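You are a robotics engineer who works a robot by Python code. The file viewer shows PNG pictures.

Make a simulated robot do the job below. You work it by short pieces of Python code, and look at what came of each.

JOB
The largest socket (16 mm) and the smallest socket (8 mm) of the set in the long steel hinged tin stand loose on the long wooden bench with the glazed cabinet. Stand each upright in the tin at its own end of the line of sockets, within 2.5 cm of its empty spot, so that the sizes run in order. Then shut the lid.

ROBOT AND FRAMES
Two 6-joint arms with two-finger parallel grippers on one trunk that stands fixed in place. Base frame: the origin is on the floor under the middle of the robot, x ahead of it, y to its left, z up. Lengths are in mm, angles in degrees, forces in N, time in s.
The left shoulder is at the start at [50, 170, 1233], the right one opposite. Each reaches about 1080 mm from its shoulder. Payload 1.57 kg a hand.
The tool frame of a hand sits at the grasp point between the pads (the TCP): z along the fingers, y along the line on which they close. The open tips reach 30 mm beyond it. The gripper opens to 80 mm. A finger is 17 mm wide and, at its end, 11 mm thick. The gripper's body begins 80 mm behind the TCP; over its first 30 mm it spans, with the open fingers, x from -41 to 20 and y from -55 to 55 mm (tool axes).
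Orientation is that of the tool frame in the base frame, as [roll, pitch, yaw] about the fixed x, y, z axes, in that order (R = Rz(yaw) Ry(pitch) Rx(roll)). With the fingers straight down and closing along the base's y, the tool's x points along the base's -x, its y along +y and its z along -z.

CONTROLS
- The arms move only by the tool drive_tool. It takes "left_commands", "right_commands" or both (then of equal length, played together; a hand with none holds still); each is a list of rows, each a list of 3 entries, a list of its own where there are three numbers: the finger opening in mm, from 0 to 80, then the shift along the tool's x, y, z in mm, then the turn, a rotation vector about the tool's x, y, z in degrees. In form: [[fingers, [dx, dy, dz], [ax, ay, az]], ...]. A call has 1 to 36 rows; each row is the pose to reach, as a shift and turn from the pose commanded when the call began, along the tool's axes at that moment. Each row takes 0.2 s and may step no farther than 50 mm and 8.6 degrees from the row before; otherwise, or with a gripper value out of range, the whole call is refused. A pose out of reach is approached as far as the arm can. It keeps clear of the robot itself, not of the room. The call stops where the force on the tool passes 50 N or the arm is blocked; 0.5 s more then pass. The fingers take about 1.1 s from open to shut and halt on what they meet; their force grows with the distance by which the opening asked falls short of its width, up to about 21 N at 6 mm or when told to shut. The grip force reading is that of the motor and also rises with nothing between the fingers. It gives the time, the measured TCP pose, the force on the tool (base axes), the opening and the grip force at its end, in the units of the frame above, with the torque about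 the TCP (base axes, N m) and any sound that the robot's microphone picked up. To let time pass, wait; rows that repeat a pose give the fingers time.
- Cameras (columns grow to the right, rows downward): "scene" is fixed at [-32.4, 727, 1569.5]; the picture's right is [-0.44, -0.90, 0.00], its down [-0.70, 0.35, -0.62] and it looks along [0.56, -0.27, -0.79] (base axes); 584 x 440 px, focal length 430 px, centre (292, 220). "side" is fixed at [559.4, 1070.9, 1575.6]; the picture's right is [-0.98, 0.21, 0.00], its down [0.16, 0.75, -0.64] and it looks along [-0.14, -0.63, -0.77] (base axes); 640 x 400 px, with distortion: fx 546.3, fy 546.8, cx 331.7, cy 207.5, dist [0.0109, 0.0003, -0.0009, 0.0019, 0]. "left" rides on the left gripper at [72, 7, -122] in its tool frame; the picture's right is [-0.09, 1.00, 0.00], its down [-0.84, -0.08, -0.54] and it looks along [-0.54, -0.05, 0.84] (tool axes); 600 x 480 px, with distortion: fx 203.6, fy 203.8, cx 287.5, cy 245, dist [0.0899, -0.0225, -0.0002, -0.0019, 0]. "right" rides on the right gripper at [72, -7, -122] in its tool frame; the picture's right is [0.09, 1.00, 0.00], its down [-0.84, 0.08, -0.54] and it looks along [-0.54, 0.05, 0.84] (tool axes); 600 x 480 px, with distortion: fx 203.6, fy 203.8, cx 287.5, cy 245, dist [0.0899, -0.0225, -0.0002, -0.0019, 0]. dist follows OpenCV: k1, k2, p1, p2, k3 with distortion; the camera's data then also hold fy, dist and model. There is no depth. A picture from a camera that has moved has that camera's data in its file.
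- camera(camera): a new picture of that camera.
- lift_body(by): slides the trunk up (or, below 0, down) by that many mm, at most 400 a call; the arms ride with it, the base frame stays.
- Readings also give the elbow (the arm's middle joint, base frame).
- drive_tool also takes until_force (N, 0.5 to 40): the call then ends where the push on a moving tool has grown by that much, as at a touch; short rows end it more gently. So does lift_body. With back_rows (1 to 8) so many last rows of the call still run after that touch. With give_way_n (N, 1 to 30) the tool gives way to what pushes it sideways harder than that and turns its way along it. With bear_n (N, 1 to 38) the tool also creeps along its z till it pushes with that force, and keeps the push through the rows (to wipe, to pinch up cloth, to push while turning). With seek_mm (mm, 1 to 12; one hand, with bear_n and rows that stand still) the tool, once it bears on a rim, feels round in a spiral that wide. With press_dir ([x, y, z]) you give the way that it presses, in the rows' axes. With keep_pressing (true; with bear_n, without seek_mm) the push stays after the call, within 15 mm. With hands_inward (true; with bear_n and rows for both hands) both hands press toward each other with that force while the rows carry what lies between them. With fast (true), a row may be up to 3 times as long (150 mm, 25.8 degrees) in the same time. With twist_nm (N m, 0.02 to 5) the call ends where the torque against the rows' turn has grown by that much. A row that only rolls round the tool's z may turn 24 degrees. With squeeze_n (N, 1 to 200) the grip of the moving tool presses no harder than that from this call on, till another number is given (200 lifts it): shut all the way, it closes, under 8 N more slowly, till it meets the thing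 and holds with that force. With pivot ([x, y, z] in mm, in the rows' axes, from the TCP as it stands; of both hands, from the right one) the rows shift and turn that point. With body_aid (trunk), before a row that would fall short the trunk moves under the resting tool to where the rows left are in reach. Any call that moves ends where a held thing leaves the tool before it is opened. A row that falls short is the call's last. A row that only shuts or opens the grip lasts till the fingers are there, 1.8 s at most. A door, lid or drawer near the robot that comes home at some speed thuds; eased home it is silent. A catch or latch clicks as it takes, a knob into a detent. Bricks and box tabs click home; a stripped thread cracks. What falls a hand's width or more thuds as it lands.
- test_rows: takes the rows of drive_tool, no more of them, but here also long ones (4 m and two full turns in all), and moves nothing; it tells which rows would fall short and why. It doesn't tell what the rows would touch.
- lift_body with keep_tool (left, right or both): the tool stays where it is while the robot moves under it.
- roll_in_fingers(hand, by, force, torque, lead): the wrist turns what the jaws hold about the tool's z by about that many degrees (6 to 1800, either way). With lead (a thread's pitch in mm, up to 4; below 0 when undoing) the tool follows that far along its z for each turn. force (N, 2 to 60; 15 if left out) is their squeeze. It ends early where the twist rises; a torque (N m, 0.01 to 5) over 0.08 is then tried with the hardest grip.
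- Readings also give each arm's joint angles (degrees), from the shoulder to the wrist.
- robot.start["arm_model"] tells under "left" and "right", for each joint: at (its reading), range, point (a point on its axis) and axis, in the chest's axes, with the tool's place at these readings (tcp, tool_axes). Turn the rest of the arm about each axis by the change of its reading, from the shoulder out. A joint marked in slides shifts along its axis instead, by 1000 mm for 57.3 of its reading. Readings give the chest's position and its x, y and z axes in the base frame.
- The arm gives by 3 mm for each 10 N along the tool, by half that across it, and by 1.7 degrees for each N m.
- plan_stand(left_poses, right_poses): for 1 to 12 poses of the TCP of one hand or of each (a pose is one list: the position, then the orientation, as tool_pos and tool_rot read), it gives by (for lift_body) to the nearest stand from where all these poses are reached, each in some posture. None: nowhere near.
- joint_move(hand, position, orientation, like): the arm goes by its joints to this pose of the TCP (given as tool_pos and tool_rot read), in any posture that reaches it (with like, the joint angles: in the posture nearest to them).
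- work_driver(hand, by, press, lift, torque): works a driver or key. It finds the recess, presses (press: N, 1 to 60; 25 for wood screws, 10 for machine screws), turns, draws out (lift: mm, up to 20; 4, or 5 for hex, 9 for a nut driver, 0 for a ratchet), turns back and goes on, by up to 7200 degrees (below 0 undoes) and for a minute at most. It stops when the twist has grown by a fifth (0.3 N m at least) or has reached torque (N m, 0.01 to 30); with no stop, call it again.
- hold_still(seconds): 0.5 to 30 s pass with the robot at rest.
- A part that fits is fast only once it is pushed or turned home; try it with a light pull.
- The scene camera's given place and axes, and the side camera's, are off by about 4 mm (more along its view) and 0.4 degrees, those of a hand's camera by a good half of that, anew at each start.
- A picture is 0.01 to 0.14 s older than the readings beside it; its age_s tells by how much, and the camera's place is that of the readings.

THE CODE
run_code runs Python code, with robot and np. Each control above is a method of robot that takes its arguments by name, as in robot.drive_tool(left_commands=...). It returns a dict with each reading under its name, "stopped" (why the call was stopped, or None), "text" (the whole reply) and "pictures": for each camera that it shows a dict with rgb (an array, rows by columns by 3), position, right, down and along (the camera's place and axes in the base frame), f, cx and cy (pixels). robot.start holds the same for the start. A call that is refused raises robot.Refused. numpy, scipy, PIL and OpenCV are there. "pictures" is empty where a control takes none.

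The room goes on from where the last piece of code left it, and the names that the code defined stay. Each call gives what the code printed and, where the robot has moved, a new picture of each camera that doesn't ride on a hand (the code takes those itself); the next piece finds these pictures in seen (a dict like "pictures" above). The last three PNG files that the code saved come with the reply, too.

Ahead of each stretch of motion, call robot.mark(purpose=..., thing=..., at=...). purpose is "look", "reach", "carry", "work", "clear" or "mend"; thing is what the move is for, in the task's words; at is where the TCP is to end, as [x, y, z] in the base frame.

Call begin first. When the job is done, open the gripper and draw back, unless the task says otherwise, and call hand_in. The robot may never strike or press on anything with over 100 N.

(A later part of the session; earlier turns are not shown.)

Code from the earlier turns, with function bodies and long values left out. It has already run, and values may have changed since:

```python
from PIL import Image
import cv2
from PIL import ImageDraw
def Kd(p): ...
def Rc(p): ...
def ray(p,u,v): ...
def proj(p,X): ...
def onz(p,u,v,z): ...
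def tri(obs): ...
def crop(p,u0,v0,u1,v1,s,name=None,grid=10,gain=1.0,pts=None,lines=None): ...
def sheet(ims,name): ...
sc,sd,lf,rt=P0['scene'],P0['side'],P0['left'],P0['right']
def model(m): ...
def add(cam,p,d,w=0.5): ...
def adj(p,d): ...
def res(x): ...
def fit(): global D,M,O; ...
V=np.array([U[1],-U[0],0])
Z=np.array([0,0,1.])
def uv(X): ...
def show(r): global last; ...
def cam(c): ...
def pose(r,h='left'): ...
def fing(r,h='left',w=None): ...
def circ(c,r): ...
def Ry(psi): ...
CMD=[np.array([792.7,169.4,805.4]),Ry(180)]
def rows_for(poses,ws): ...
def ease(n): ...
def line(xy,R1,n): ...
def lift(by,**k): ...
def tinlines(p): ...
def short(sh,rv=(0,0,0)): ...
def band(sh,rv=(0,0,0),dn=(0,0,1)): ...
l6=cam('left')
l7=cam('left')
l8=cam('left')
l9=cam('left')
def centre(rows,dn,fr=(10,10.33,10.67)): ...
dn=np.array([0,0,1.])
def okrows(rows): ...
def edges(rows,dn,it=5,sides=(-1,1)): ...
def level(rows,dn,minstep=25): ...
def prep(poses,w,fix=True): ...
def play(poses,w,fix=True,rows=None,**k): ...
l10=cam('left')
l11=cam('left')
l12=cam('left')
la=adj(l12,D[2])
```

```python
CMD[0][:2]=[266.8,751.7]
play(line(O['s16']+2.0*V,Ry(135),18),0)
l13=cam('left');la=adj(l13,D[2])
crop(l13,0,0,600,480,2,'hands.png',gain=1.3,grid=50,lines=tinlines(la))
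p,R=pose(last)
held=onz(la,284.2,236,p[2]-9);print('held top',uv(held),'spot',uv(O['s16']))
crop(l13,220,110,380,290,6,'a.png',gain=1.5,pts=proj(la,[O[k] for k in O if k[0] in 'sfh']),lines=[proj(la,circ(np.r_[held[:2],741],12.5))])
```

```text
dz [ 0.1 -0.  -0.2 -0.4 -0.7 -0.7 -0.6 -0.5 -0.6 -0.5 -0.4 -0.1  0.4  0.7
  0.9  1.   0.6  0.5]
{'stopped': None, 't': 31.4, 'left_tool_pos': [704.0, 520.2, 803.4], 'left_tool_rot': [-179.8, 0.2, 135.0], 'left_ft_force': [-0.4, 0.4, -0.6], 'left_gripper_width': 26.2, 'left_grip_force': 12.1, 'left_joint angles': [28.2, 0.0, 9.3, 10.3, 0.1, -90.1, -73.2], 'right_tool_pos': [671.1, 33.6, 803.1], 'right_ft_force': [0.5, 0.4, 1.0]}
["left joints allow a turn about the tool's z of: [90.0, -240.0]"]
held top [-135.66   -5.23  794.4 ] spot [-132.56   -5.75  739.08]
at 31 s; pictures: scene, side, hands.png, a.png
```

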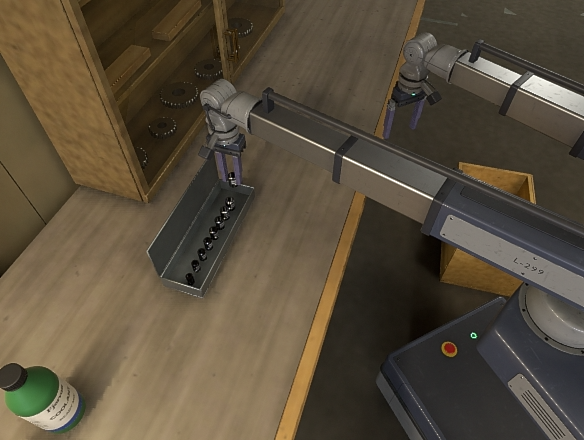

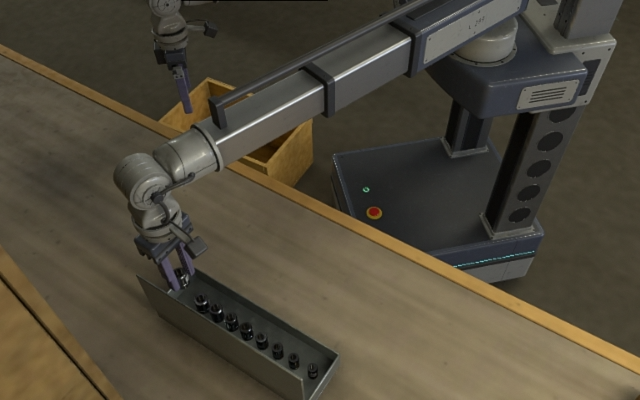

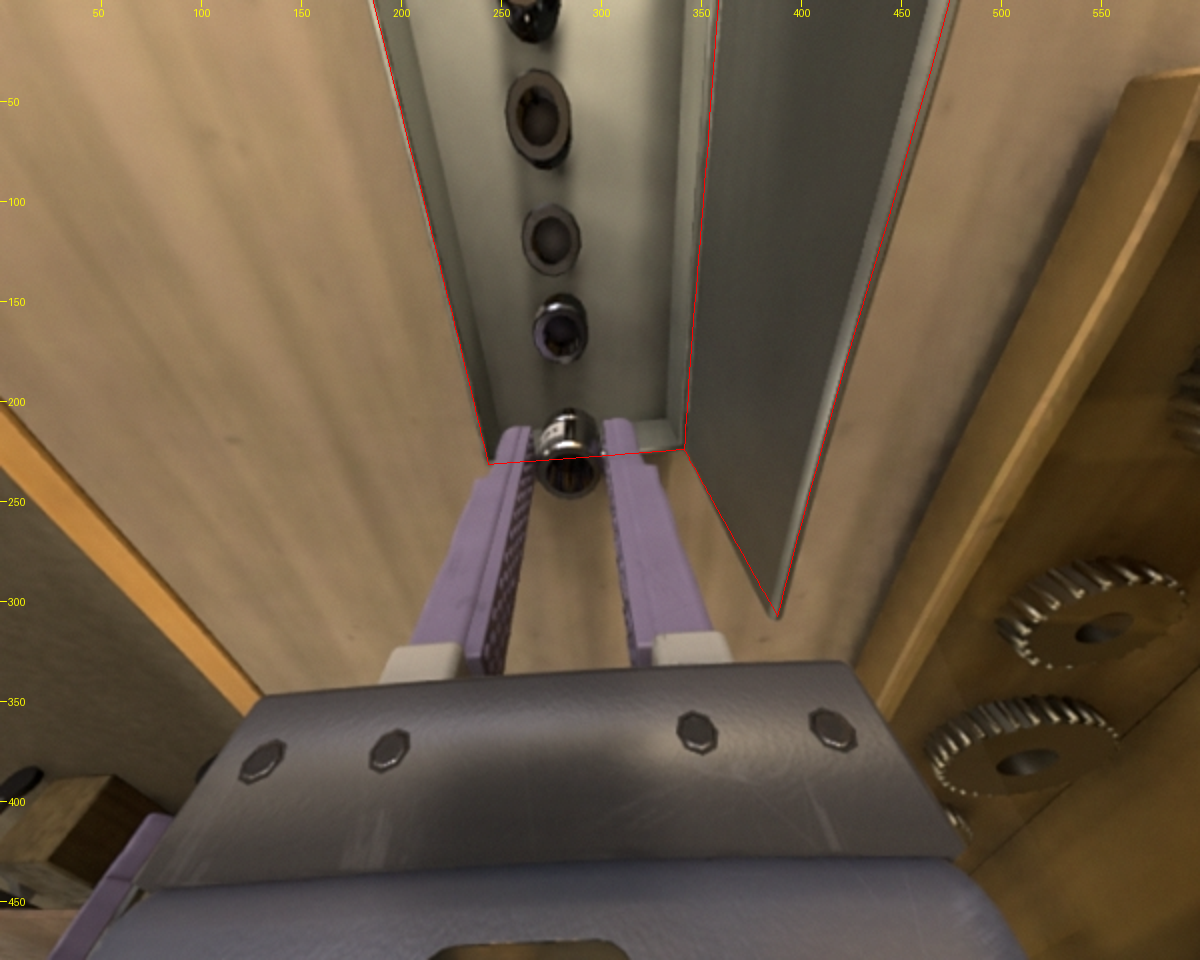

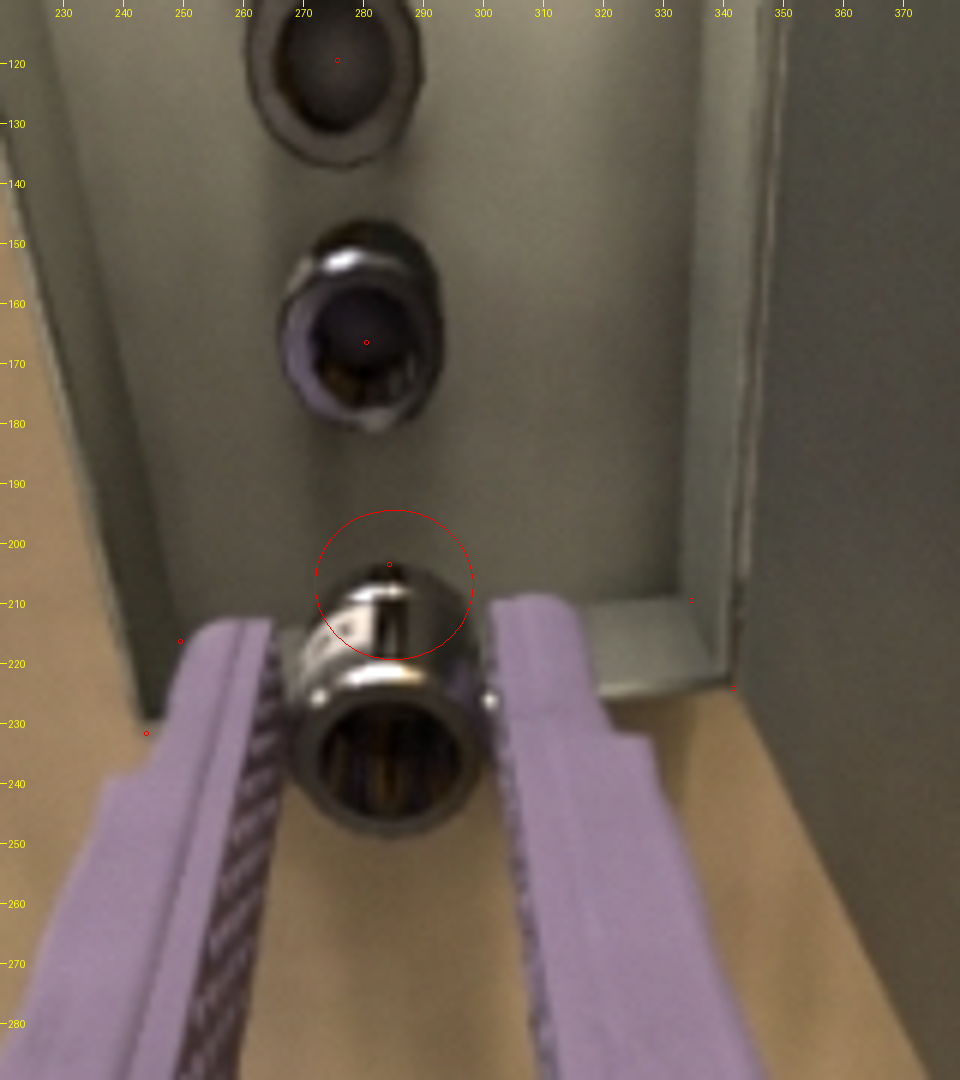

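```python
lift(-56,until_force=3)
l14=cam('left');la=adj(l14,D[2])
crop(l14,0,0,600,480,2,'hands.png',gain=1.3,grid=50)
crop(l14,220,130,380,290,6,'a.png',gain=1.5,pts=proj(la,[O[k] for k in O if k[0] in 'sfh']))
```

```text
{'stopped': 'the force on the tool changed by as much as was asked; the commanded pose is now the measured one', 't': 35.5, 'left_tool_pos': [703.0, 520.0, 750.7], 'left_tool_rot': [-179.8, 0.2, 135.0], 'left_ft_force': [0.7, -0.1, -0.6], 'left_gripper_width': 26.2, 'left_grip_force': 11.7, 'left_joint angles': [28.3, 0.0, 9.3, 10.3, 0.1, -90.1, -73.2], 'right_tool_pos': [670.2, 34.5, 750.6], 'right_ft_force': [0.8, 0.6, 1.2]}
['stopped: the force on the tool changed by as much as was asked; the commanded pose is now the measured one']
at 35 s; pictures: scene, side, hands.png, a.png
```

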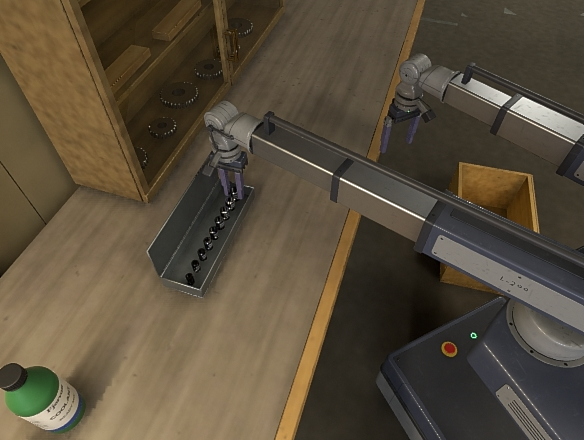

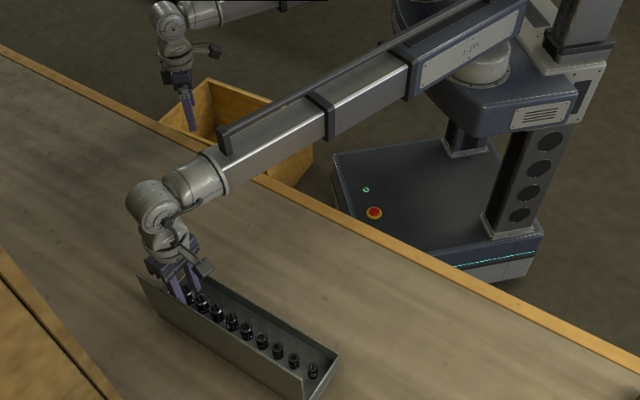

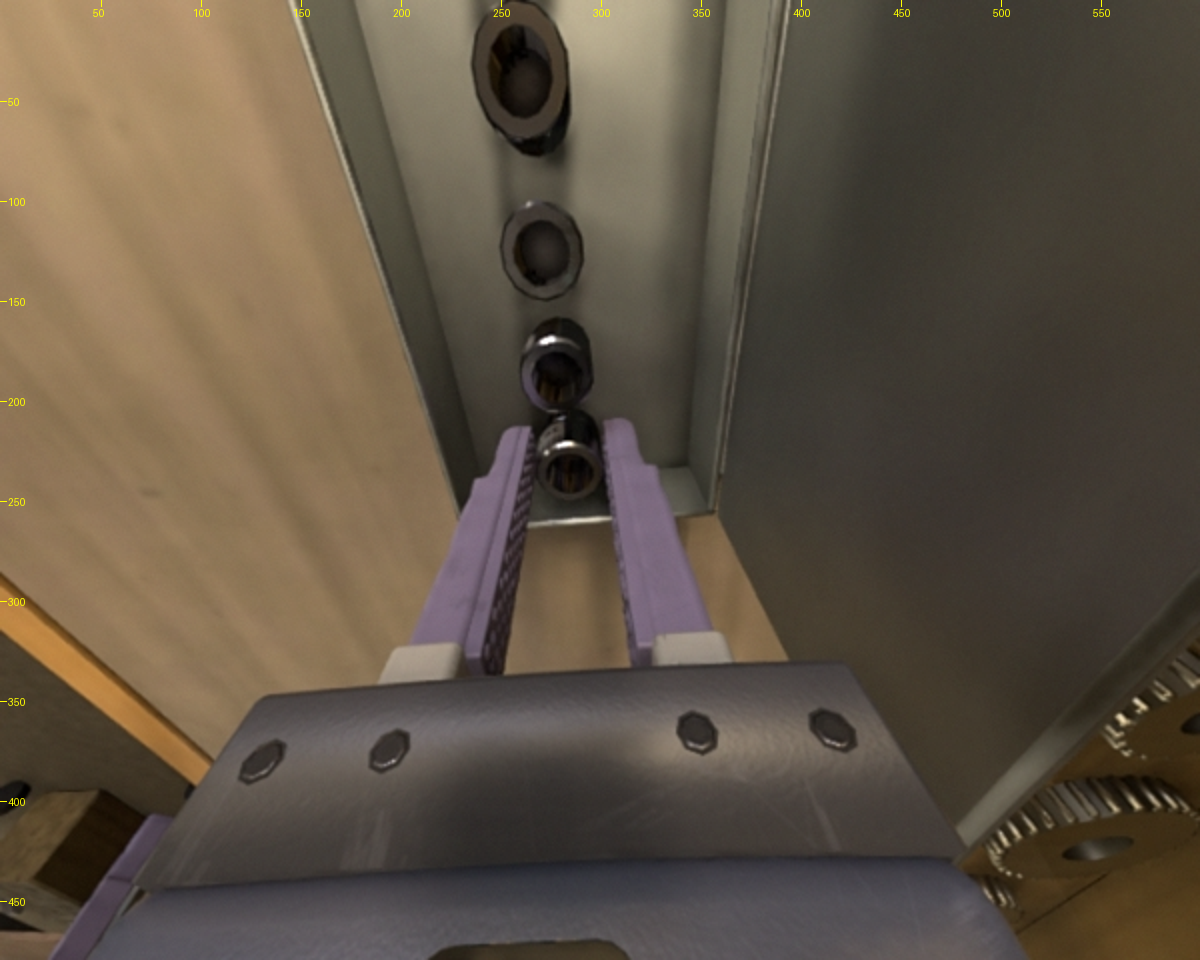

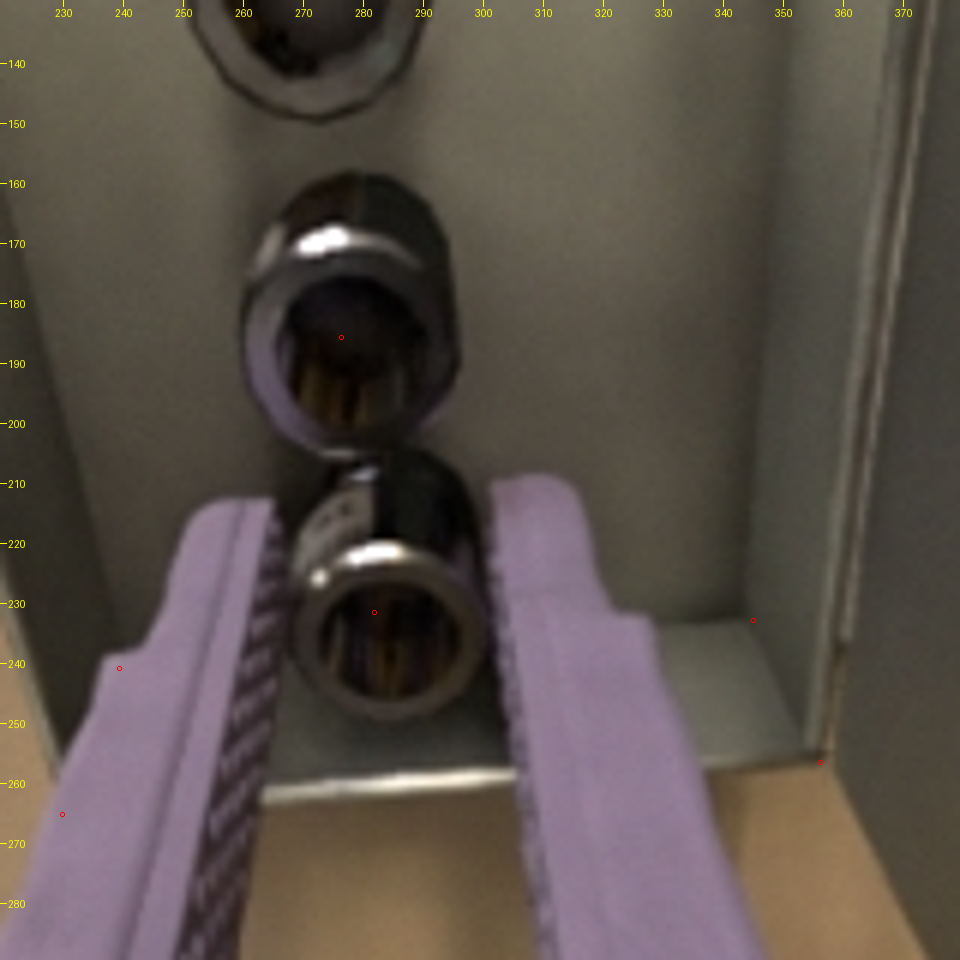

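```python
robot.mark(purpose='clear',thing='largest socket (16 mm)',at=[703,520,789])
play([tuple(CMD)],40,fix=False)
lift(38)
l15=cam('left');la=adj(l15,D[2])
crop(l15,0,0,600,480,2,'hands.png',gain=1.3,grid=50)
add('left',l7,dict(frontSmall=(214.8,201),hingeSmall=(371.5,187.3),frontSmall0=(229,183.3),hingeSmall0=(354,171.5),s9=(291.2,267.8),s10=(294,296.3)),1.3)
add('left',l8,dict(frontSmall=(233.5,177.3),hingeSmall=(349.7,166.7),frontSmall0=(241.5,167),hingeSmall0=(339.5,157.5)),1.0)
add('left',l13,dict(hingeBig=(342,224),frontBig=(243.3,232),s15=(280.3,168),s14=(275.3,120.3),s13=(268.5,59)),1.0)
add('left',l14,dict(hingeBig=(356.7,256.5),s15=(277.8,188.5),s14=(270.3,126)),1.3)
fit()
A=lambda p:adj(p,D[2])
C=np.array([M['cx'],M['cy'],0]);U=Ry(135)[:,0];V=Ry(135)[:,1]
for n,o in dict(inner=[(A(l7),570.5,360),(A(l6),411,225),(A(l8),414.5,225)],outer=[(A(l7),594,360),(A(l6),419.5,223.5)]).items():
    X,e=tri(o);print(n,uv(X),e)
X,e=tri([(A(l13),388,309),(adj(sc,D[0]),212.5,149.7),(adj(sd,D[1]),135.7,274.5)]);print(uv(X),e)
zr=M['zt']+M['H'];print('rim',zr,[uv(onz(A(l7),*q,zr)) for q in((373.5,189),(377,187),(371.5,187.3),(214.8,201))])
crop(l7,340,165,420,235,12,'a.png',gain=1.7)
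```

```text
{'stopped': None, 't': 36.4, 'left_tool_pos': [703.2, 520.3, 750.3], 'left_tool_rot': [-179.7, 0.2, 135.0], 'left_ft_force': [0.0, 0.7, 0.5], 'left_gripper_width': 40.2, 'left_grip_force': 0.1, 'left_joint angles': [28.3, 0.0, 9.3, 10.3, 0.2, -90.2, -73.3], 'right_tool_pos': [670.2, 34.4, 750.2], 'right_ft_force': [-1.2, -0.4, -0.2]}
["left joints allow a turn about the tool's z of: [100.0, -240.0]"]
{'stopped': None, 't': 37.5, 'left_tool_pos': [703.4, 520.9, 786.9], 'left_tool_rot': [-179.7, 0.2, 135.0], 'left_ft_force': [0.8, 0.1, -0.2], 'left_gripper_width': 40.2, 'left_grip_force': 0.0, 'left_joint angles': [28.3, 0.0, 9.3, 10.3, 0.2, -90.2, -73.3], 'right_tool_pos': [670.9, 33.5, 788.8], 'right_ft_force': [0.2, -0.5, 0.5]}
cost 33.23167445468169 186
{'cx': (610.5, 0.8), 'cy': (617.4, 0.7), 'th': (135.0, 0.1), 'L': (318.4, 0.5), 'W': (98.2, 0.5), 'zt': (704.8, 1.8), 'H': (36.7, 0.6), 'LL': (102.8, 0.8), 'la': (91.8, 0.4), 'pit': (33.1, 0.1), 's0': (-1.9, 0.4), 'sv': (-5.5, 0.3), 'h15': (34.3, 0.7), 'dh': (0.3, 0.2), 'ax': (706.6, 0.8), 'ay': (249.0, 0.7), 'ah': (28.6, 0.8), 'bx': (266.8, 1.0), 'by': (750.6, 0.9), 'bh': (33.9, 1.6)}
[[ 3.27 -0.33 -5.08  0.14 -0.42 -0.14]
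 [ 1.68 -0.34 -1.4  -0.03 -0.03 -0.15]
 [ 1.06 -0.91  2.24  0.05 -0.23  0.06]
 [ 2.27 -0.19 -1.65  0.07 -0.1  -0.16]]
inner [159.32  49.67 844.87] [0.2, 0.4, 0.7]
outer [160.29  52.75 845.48] [0.0, 0.0]
[-160.16   52.24  843.24] [0.6, 0.7, 0.2]
rim 741.5090531531578 [array([157.98,  51.15, 741.51]), array([159.01,  53.05, 741.51]), array([159.16,  49.8 , 741.51]), array([159.1 , -48.2 , 741.51])]
at 37 s; pictures: scene, side, hands.png, a.png
```

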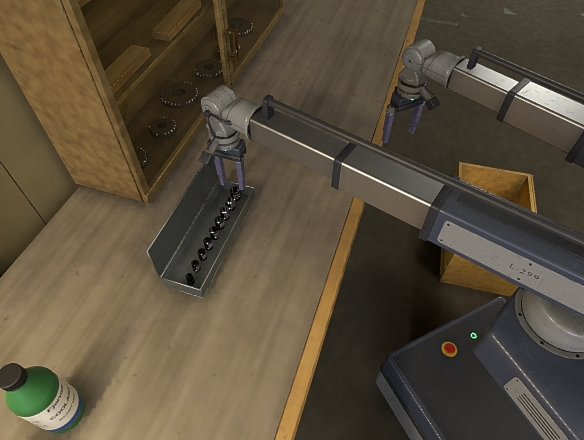

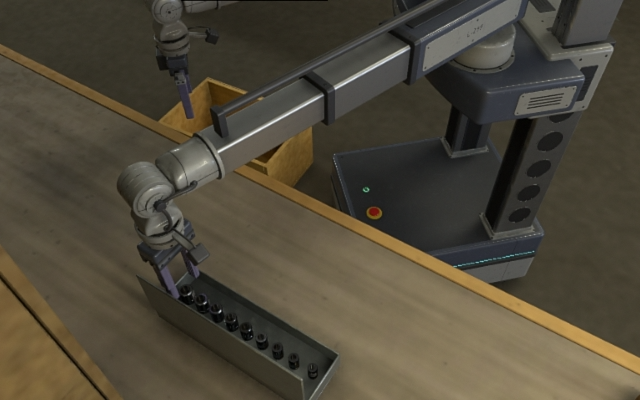

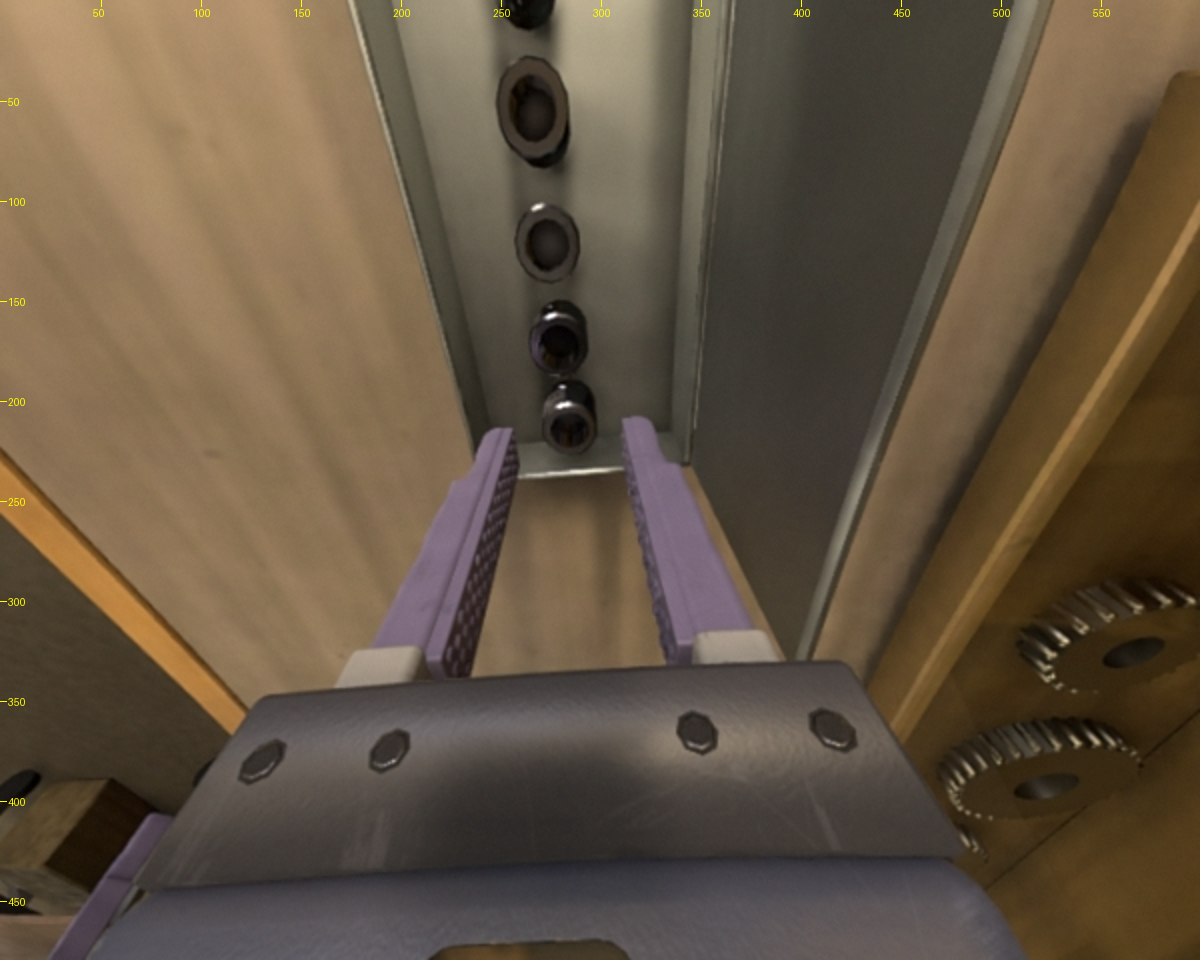

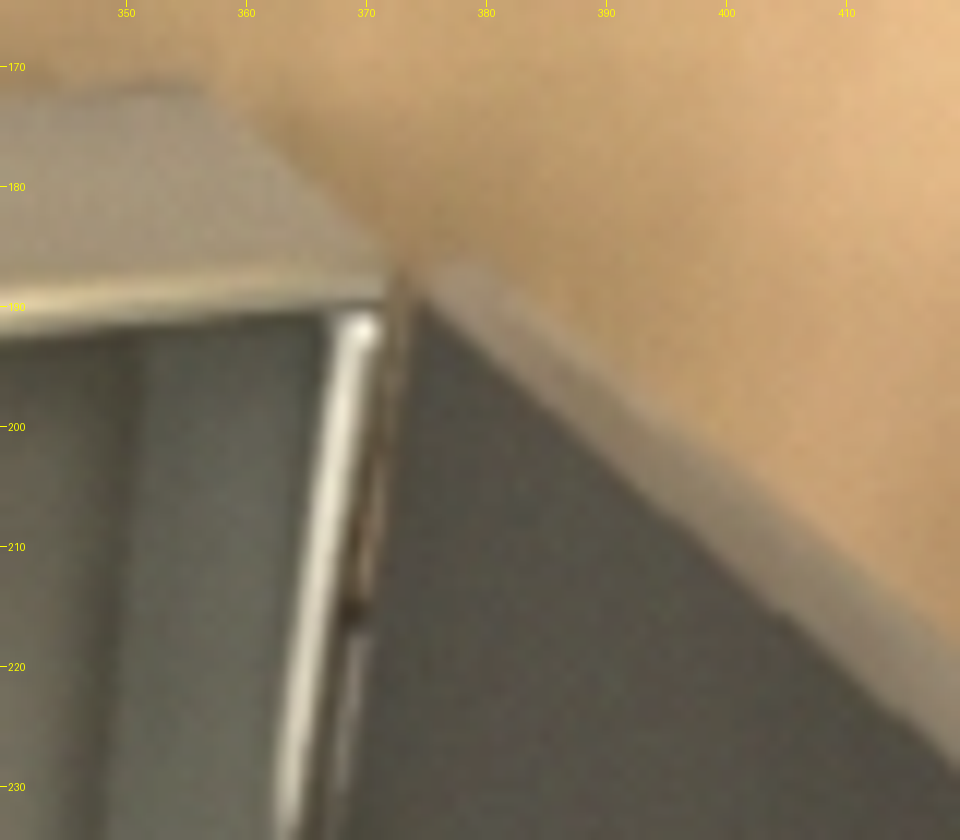

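```python
from scipy.optimize import brentq
Hh=np.array([50.5,742.5]);LL=102.;w=36.;yo=-1.5
tv=lambda th:np.array([np.sin(np.radians(th)),-np.cos(np.radians(th))])
nv=lambda th:np.array([np.cos(np.radians(th)),np.sin(np.radians(th))])
def Rt(th):
    t,n=tv(th),nv(th);return np.c_[U,n[0]*V+n[1]*Z,t[0]*V+t[1]*Z]
def P3(u,q): return C+u*U+q[0]*V+q[1]*Z
def fromF(F,zw):
    th=brentq(lambda th:zw+250*tv(th)[1]+(yo-w/2)*nv(th)[1]-F[1],6,85)
    return F-30*tv(th)-(yo-w/2)*nv(th),th
def polys(q,th,w=w):
    t,n=tv(th),nv(th);o=[]
    for s in(-1,1):
        o.append([q+n*(yo+s*(w/2+a))+t*b for a,b in((0,-80),(0,30),(11,30),(11,0),(16,0),(16,-80))])
    o.append([q+n*a+t*b for a,b in((-46,-80),(46,-80),(46,-220),(-46,-220))]);return [np.array(x) for x in o]
def clear(q,th,pts): return min(-cv2.pointPolygonTest(p.astype(np.float32),(float(x[0]),float(x[1])),True) for p in polys(q,th) for x in pts)
lidpts=np.r_[np.linspace([50.5,742],[50.5,844.5],50),[[53.5,844.5]]];rimpts=np.linspace([-49,741.5],[50,741.5],50)
zw1=788+220;zw2=980
q0,th0=fromF(np.array([44.4,808.]),zw2);print(q0,th0,clear(q0,th0,lidpts))
p,R=pose(last);CMD[:]=[np.array([703.2,520.4,788]),R];cu=uv(CMD[0])
ul=-20
app=[]
for s in ease(12):
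    th=th0*s;vt=cu[1]+((q0+30*tv(th0))[0]-cu[1])*s**2.5
    q=np.array([vt-30*tv(th)[0],zw1+220*tv(th)[1]]);app.append((cu[0]+(ul-cu[0])*s,q,th))
    print(round(th,1),q,round(clear(q,th,lidpts),1),round(clear(q,th,rimpts),1))
def arcplan(zw2,F0):
    out=[]
    for a in (82,77,71,64,57,50,43,36,29,23,18,13.5,9.5,6.3,3.8,2):
        r=np.interp(a,[2,5,15,30,45,60,85],[98,96,91,85,79,73,66])
        F=Hh+r*np.array([-np.cos(np.radians(a)),np.sin(np.radians(a))]);out.append(fromF(F,zw2)+(F,))
    for F in ([-50,744.6],[-52.5,744],[-56,744],[-59,744]): out.append(fromF(np.array(F,float),zw2)+(np.array(F),))
    return out
arc=arcplan(zw2,None)
for q,th,F in arc: print(F,round(th,1),round(clear(q,th,rimpts),1),'back tip radius',round(np.linalg.norm(F+w*nv(th)-Hh),1))
im=Image.new('RGB',(1500,750),'white');d=ImageDraw.Draw(im)
for k,seq in enumerate(([(q,th) for u,q,th in app][1::2]+[(q0,th0)],[(q,th) for q,th,F in arc][::3]+[arc[-1][:2]])):
    f=lambda x:(k*750+(x[0]+160)*3,(940-x[1])*3)
    d.line([f(x) for x in([-49,741.5],[-49,705],[49.5,705],[49.5,741.5],[52,742],[52,844.5])],fill='black',width=6)
    d.line([f(Hh+LL*np.array([-np.cos(a),np.sin(a)])) for a in np.linspace(0,np.pi/2,30)],fill='green')
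    for i,(q,th) in enumerate(seq):
        for pl in polys(q,th)[:2]: d.polygon([f(x) for x in pl],outline=(i*35,0,255-i*35))
im.save('a.png')
```

```text
[ 33.27 842.  ] 51.15230477211324 1.8652030806907094
0.9 [ -3.48 788.03] 21.5 16.1
3.4 [ -4.75 788.39] 22.8 15.1
7.5 [ -6.45 789.88] 24.7 14.7
12.8 [ -7.8  793.46] 24.9 16.0
19.0 [ -7.79 799.93] 22.5 20.2
25.6 [ -5.43 809.56] 18.2 27.8
32.2 [ -0.26 821.83] 11.5 38.7
38.4 [  7.41 835.5 ] 3.0 51.6
43.7 [ 16.42 848.84] -3.3 64.6
47.7 [ 24.94 860.01] 8.9 75.8
50.3 [ 31.05 867.41] 8.9 83.3
51.2 [ 33.27 870.  ] 6.1 85.9
[ 41.2  808.69] 51.4 58.6 back tip radius 95.2
[ 35.15 808.99] 51.5 58.9 back tip radius 94.9
[ 27.74 808.61] 51.3 58.5 back tip radius 94.2
[ 18.99 807.11] 50.9 57.1 back tip radius 92.9
[ 10.09 804.73] 50.1 54.8 back tip radius 91.5
[  1.01 801.49] 49.1 51.7 back tip radius 90.0
[ -7.86 796.92] 47.6 47.3 back tip radius 87.9
[-16.32 791.05] 45.6 41.7 back tip radius 85.1
[-24.19 783.9 ] 43.0 34.9 back tip radius 81.8
[-30.32 776.81] 40.3 28.2 back tip radius 78.5
[-34.9  770.25] 37.7 22.0 back tip radius 75.6
[-38.71 763.92] 35.0 16.1 back tip radius 73.0
[-41.96 757.97] 32.2 10.9 back tip radius 71.0
[-44.27 752.96] 29.6 7.6 back tip radius 69.5
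[-46.09 748.92] 27.3 5.3 back tip radius 68.5
[-47.44 745.92] 25.5 3.3 back tip radius 68.1
[-50.  744.6] 24.6 3.2 back tip radius 69.9
[-52.5 744. ] 24.2 4.3 back tip radius 72.0
[-56 744] 24.2 7.4 back tip radius 75.4
[-59 744] 24.2 10.3 back tip radius 78.4
at 37 s; pictures: a.png
```

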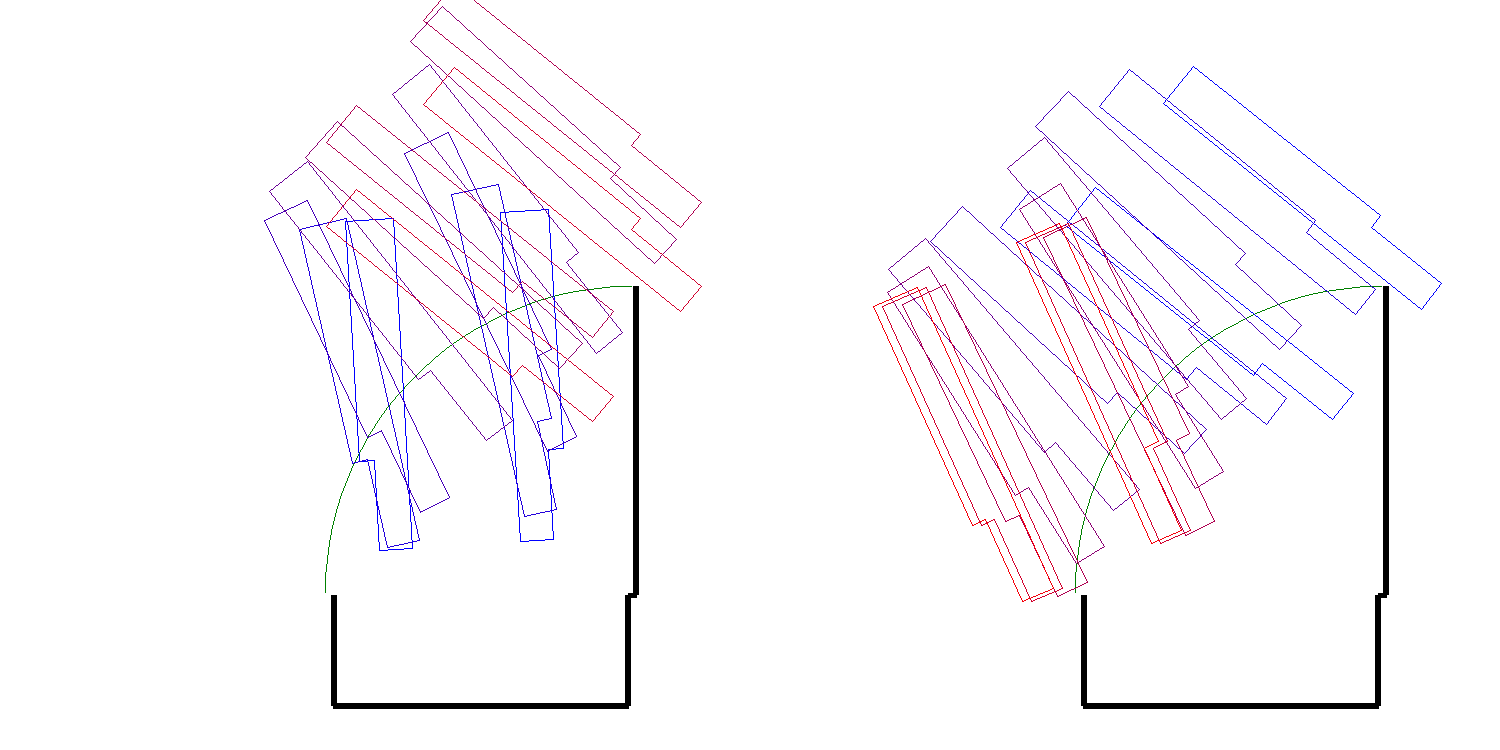

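```python
w=40.
def clear(q,th,pts): return min(-cv2.pointPolygonTest(p.astype(np.float32),(float(x[0]),float(x[1])),True) for p in polys(q,th,w) for x in pts)
zw2=981
q0,th0=fromF(np.array([44.0,805.5]),zw2);print(q0,th0,clear(q0,th0,lidpts))
app=[];n=14;cl=[]
sT=np.r_[ease(11),1,1,1];sV=np.r_[np.zeros(6),ease(8)];sU=ease(n)
for a,b,c in zip(sT,sV,sU):
    th=th0*a;vt=cu[1]+((q0+30*tv(th0))[0]-cu[1])*(0.75*b+0.25*c)
    q=np.array([vt-30*tv(th)[0],zw1+220*tv(th)[1]]);app.append((cu[0]+(ul-cu[0])*c,q,th))
    cl.append(clear(q,th,lidpts));print(round(th,1),q,round(cl[-1],1),round(clear(q,th,rimpts),1))
assert min(cl[:11])>12 and min(cl)>5
ps=[(P3(u,q),Rt(th)) for u,q,th in app]
rows=prep(ps,40)
robot.mark(purpose='reach',thing='lid of the tin',at=P3(ul,q0).round().tolist())
play(ps,40,rows=rows)
p,R=pose(last);print(uv(p),app[-1],np.degrees(np.arctan2(R[:,2]@V,-R[2,2])))
l16=cam('left');la=adj(l16,D[2])
crop(l16,0,0,600,480,2,'hands.png',gain=1.3,grid=50,lines=tinlines(la))
crop(cam('side'),125,255,350,400,6,'a.png',gain=1.6)
```

```text
[ 34.51 841.17] 50.534988880002544 3.853223338541549
1.0 [ -3.37 788.04] 19.4 16.0
4.0 [ -4.38 788.54] 20.5 14.8
8.7 [ -5.92 790.54] 22.3 14.5
14.8 [ -7.82 795.27] 22.2 16.5
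21.7 [ -9.81 803.55] 21.8 22.2
28.9 [-11.61 815.33] 21.8 31.9
35.8 [-11.24 829.49] 20.3 44.7
41.8 [ -7.09 844.03] 15.6 58.5
46.5 [  0.13 856.63] 14.9 70.9
49.5 [  9.23 865.15] 16.5 79.5
50.5 [ 18.8  868.17] 18.9 82.5
50.5 [ 27.09 868.17] 13.9 82.5
50.5 [ 32.58 868.17] 8.4 82.5
50.5 [ 34.51 868.17] 6.5 82.5
dz [ 0.1  0.1  0.  -0.3 -0.6 -0.6 -0.4 -0.5 -0.4 -0.4 -0.   0.2  0.4  0.3]
{'stopped': None, 't': 40.5, 'left_tool_pos': [650.1, 628.5, 869.4], 'left_tool_rot': [129.5, -0.2, 134.8], 'left_ft_force': [0.9, -0.3, 0.3], 'left_gripper_width': 40.2, 'left_grip_force': 0.1, 'left_joint angles': [35.2, 0.0, 4.9, 5.8, -11.9, -40.4, -74.8], 'right_tool_pos': [671.0, 33.8, 789.8], 'right_ft_force': [-0.1, -0.8, -0.1]}
["left joints allow a turn about the tool's z of: [90.0, -240.0]"]
[-20.11  35.86 869.4 ] (-20.0, array([ 34.51, 868.17]), 50.534988880002544) 50.50028245983055
at 41 s; pictures: scene, side, hands.png, a.png
```

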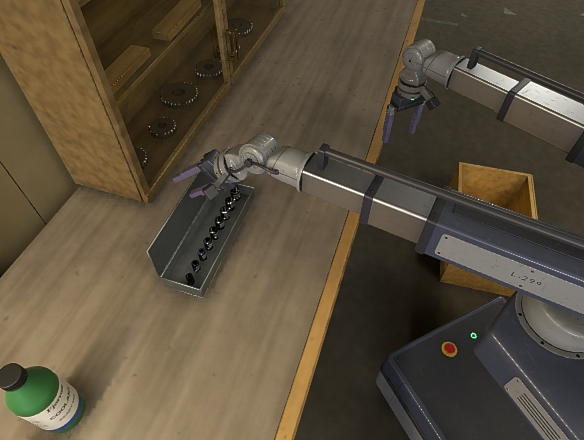

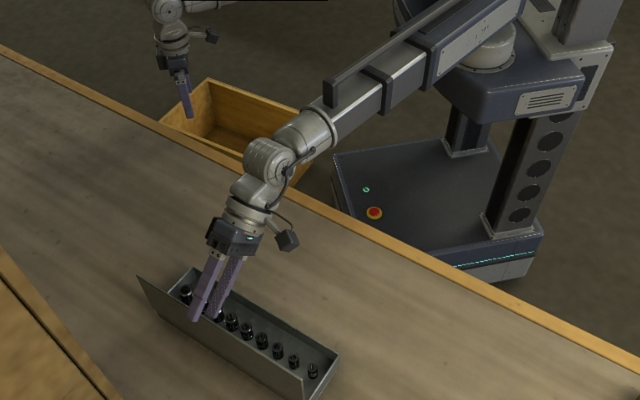

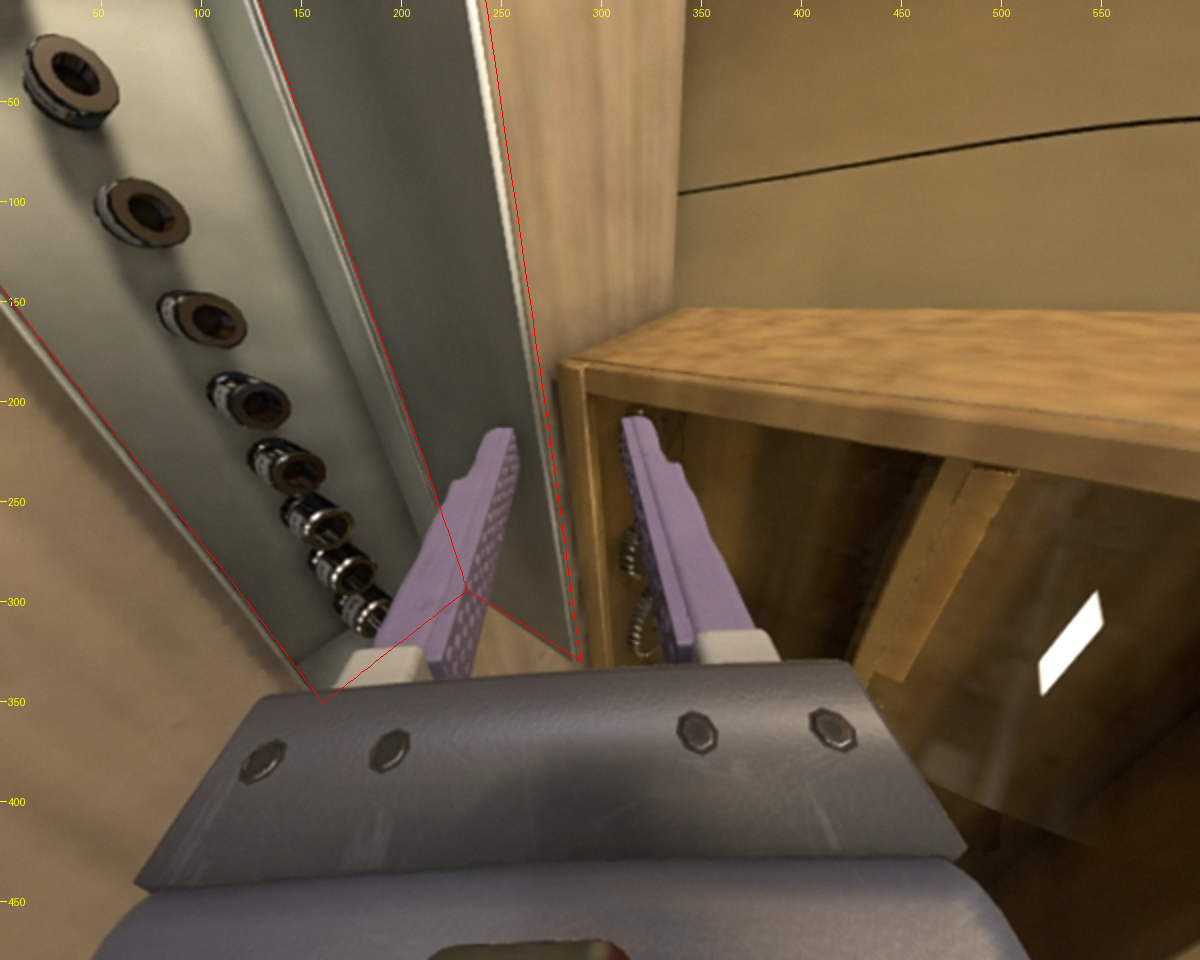

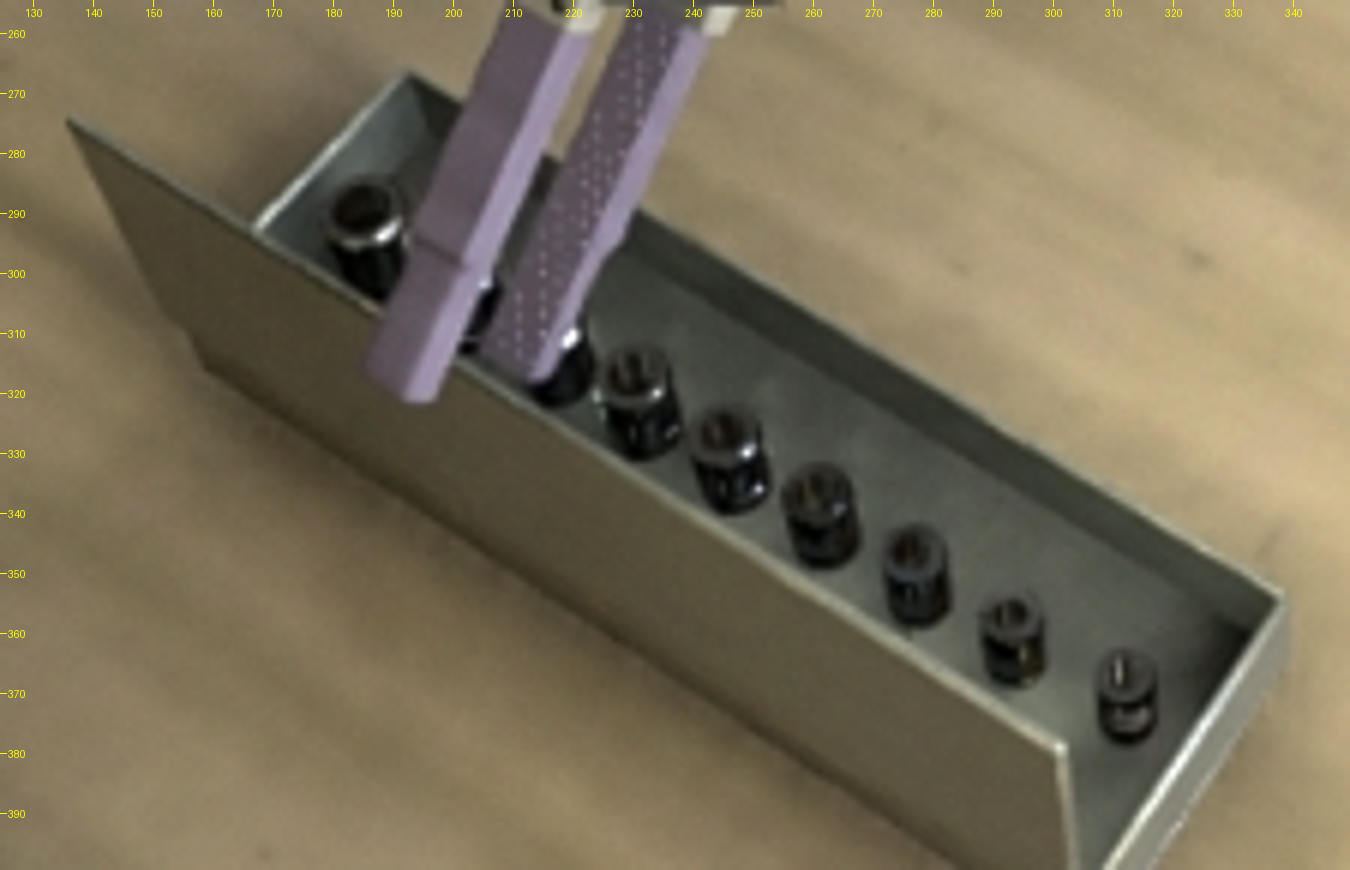

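```python
lift(-28)
CMD[0]=P3(ul,[35.3,841.0])
l17=cam('left')
crop(l17,150,100,450,350,4,'a.png',gain=1.3,grid=50)
arc=arcplan(zw2,None)
robot.mark(purpose='work',thing='lid of the tin',at=P3(ul,arc[-1][0]).round().tolist())
ps=[(P3(ul,q),Rt(th)) for q,th,F in arc[:5]]
play(ps,40)
p,R=pose(last);print(uv(p),arc[4],np.degrees(np.arctan2(R[:,2]@V,-R[2,2])))
l18=cam('left');la=adj(l18,D[2])
crop(l18,0,0,600,480,2,'hands.png',gain=1.3,grid=50,lines=tinlines(la)[:4])
```

```text
{'stopped': None, 't': 41.5, 'left_tool_pos': [651.4, 630.3, 840.8], 'left_tool_rot': [129.4, -0.2, 135.0], 'left_ft_force': [0.4, 0.3, -0.1], 'left_gripper_width': 40.2, 'left_grip_force': 0.0, 'left_joint angles': [35.2, 0.0, 4.9, 5.8, -12.0, -40.4, -74.8], 'right_tool_pos': [670.3, 33.4, 760.0], 'right_ft_force': [0.3, 0.0, -0.4]}
dz [ 0.  -0.  -0.1 -0.2 -0.3]
{'stopped': None, 't': 42.8, 'left_tool_pos': [625.8, 604.2, 841.6], 'left_tool_rot': [129.6, 0.0, 135.0], 'left_ft_force': [0.2, 0.1, 0.5], 'left_gripper_width': 40.3, 'left_grip_force': 0.7, 'left_joint angles': [34.6, 0.0, 3.9, 4.8, -12.4, -40.7, -74.0], 'right_tool_pos': [670.2, 33.3, 760.0], 'right_ft_force': [-0.5, -0.2, 0.4]}
["left joints allow a turn about the tool's z of: [100.0, -240.0]"]
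[-20.11   1.5  841.6 ] (array([  0.75, 840.44]), 50.28825873139774, array([ 10.09, 804.73])) 50.39999999999999
at 43 s; pictures: scene, side, a.png, hands.png
```

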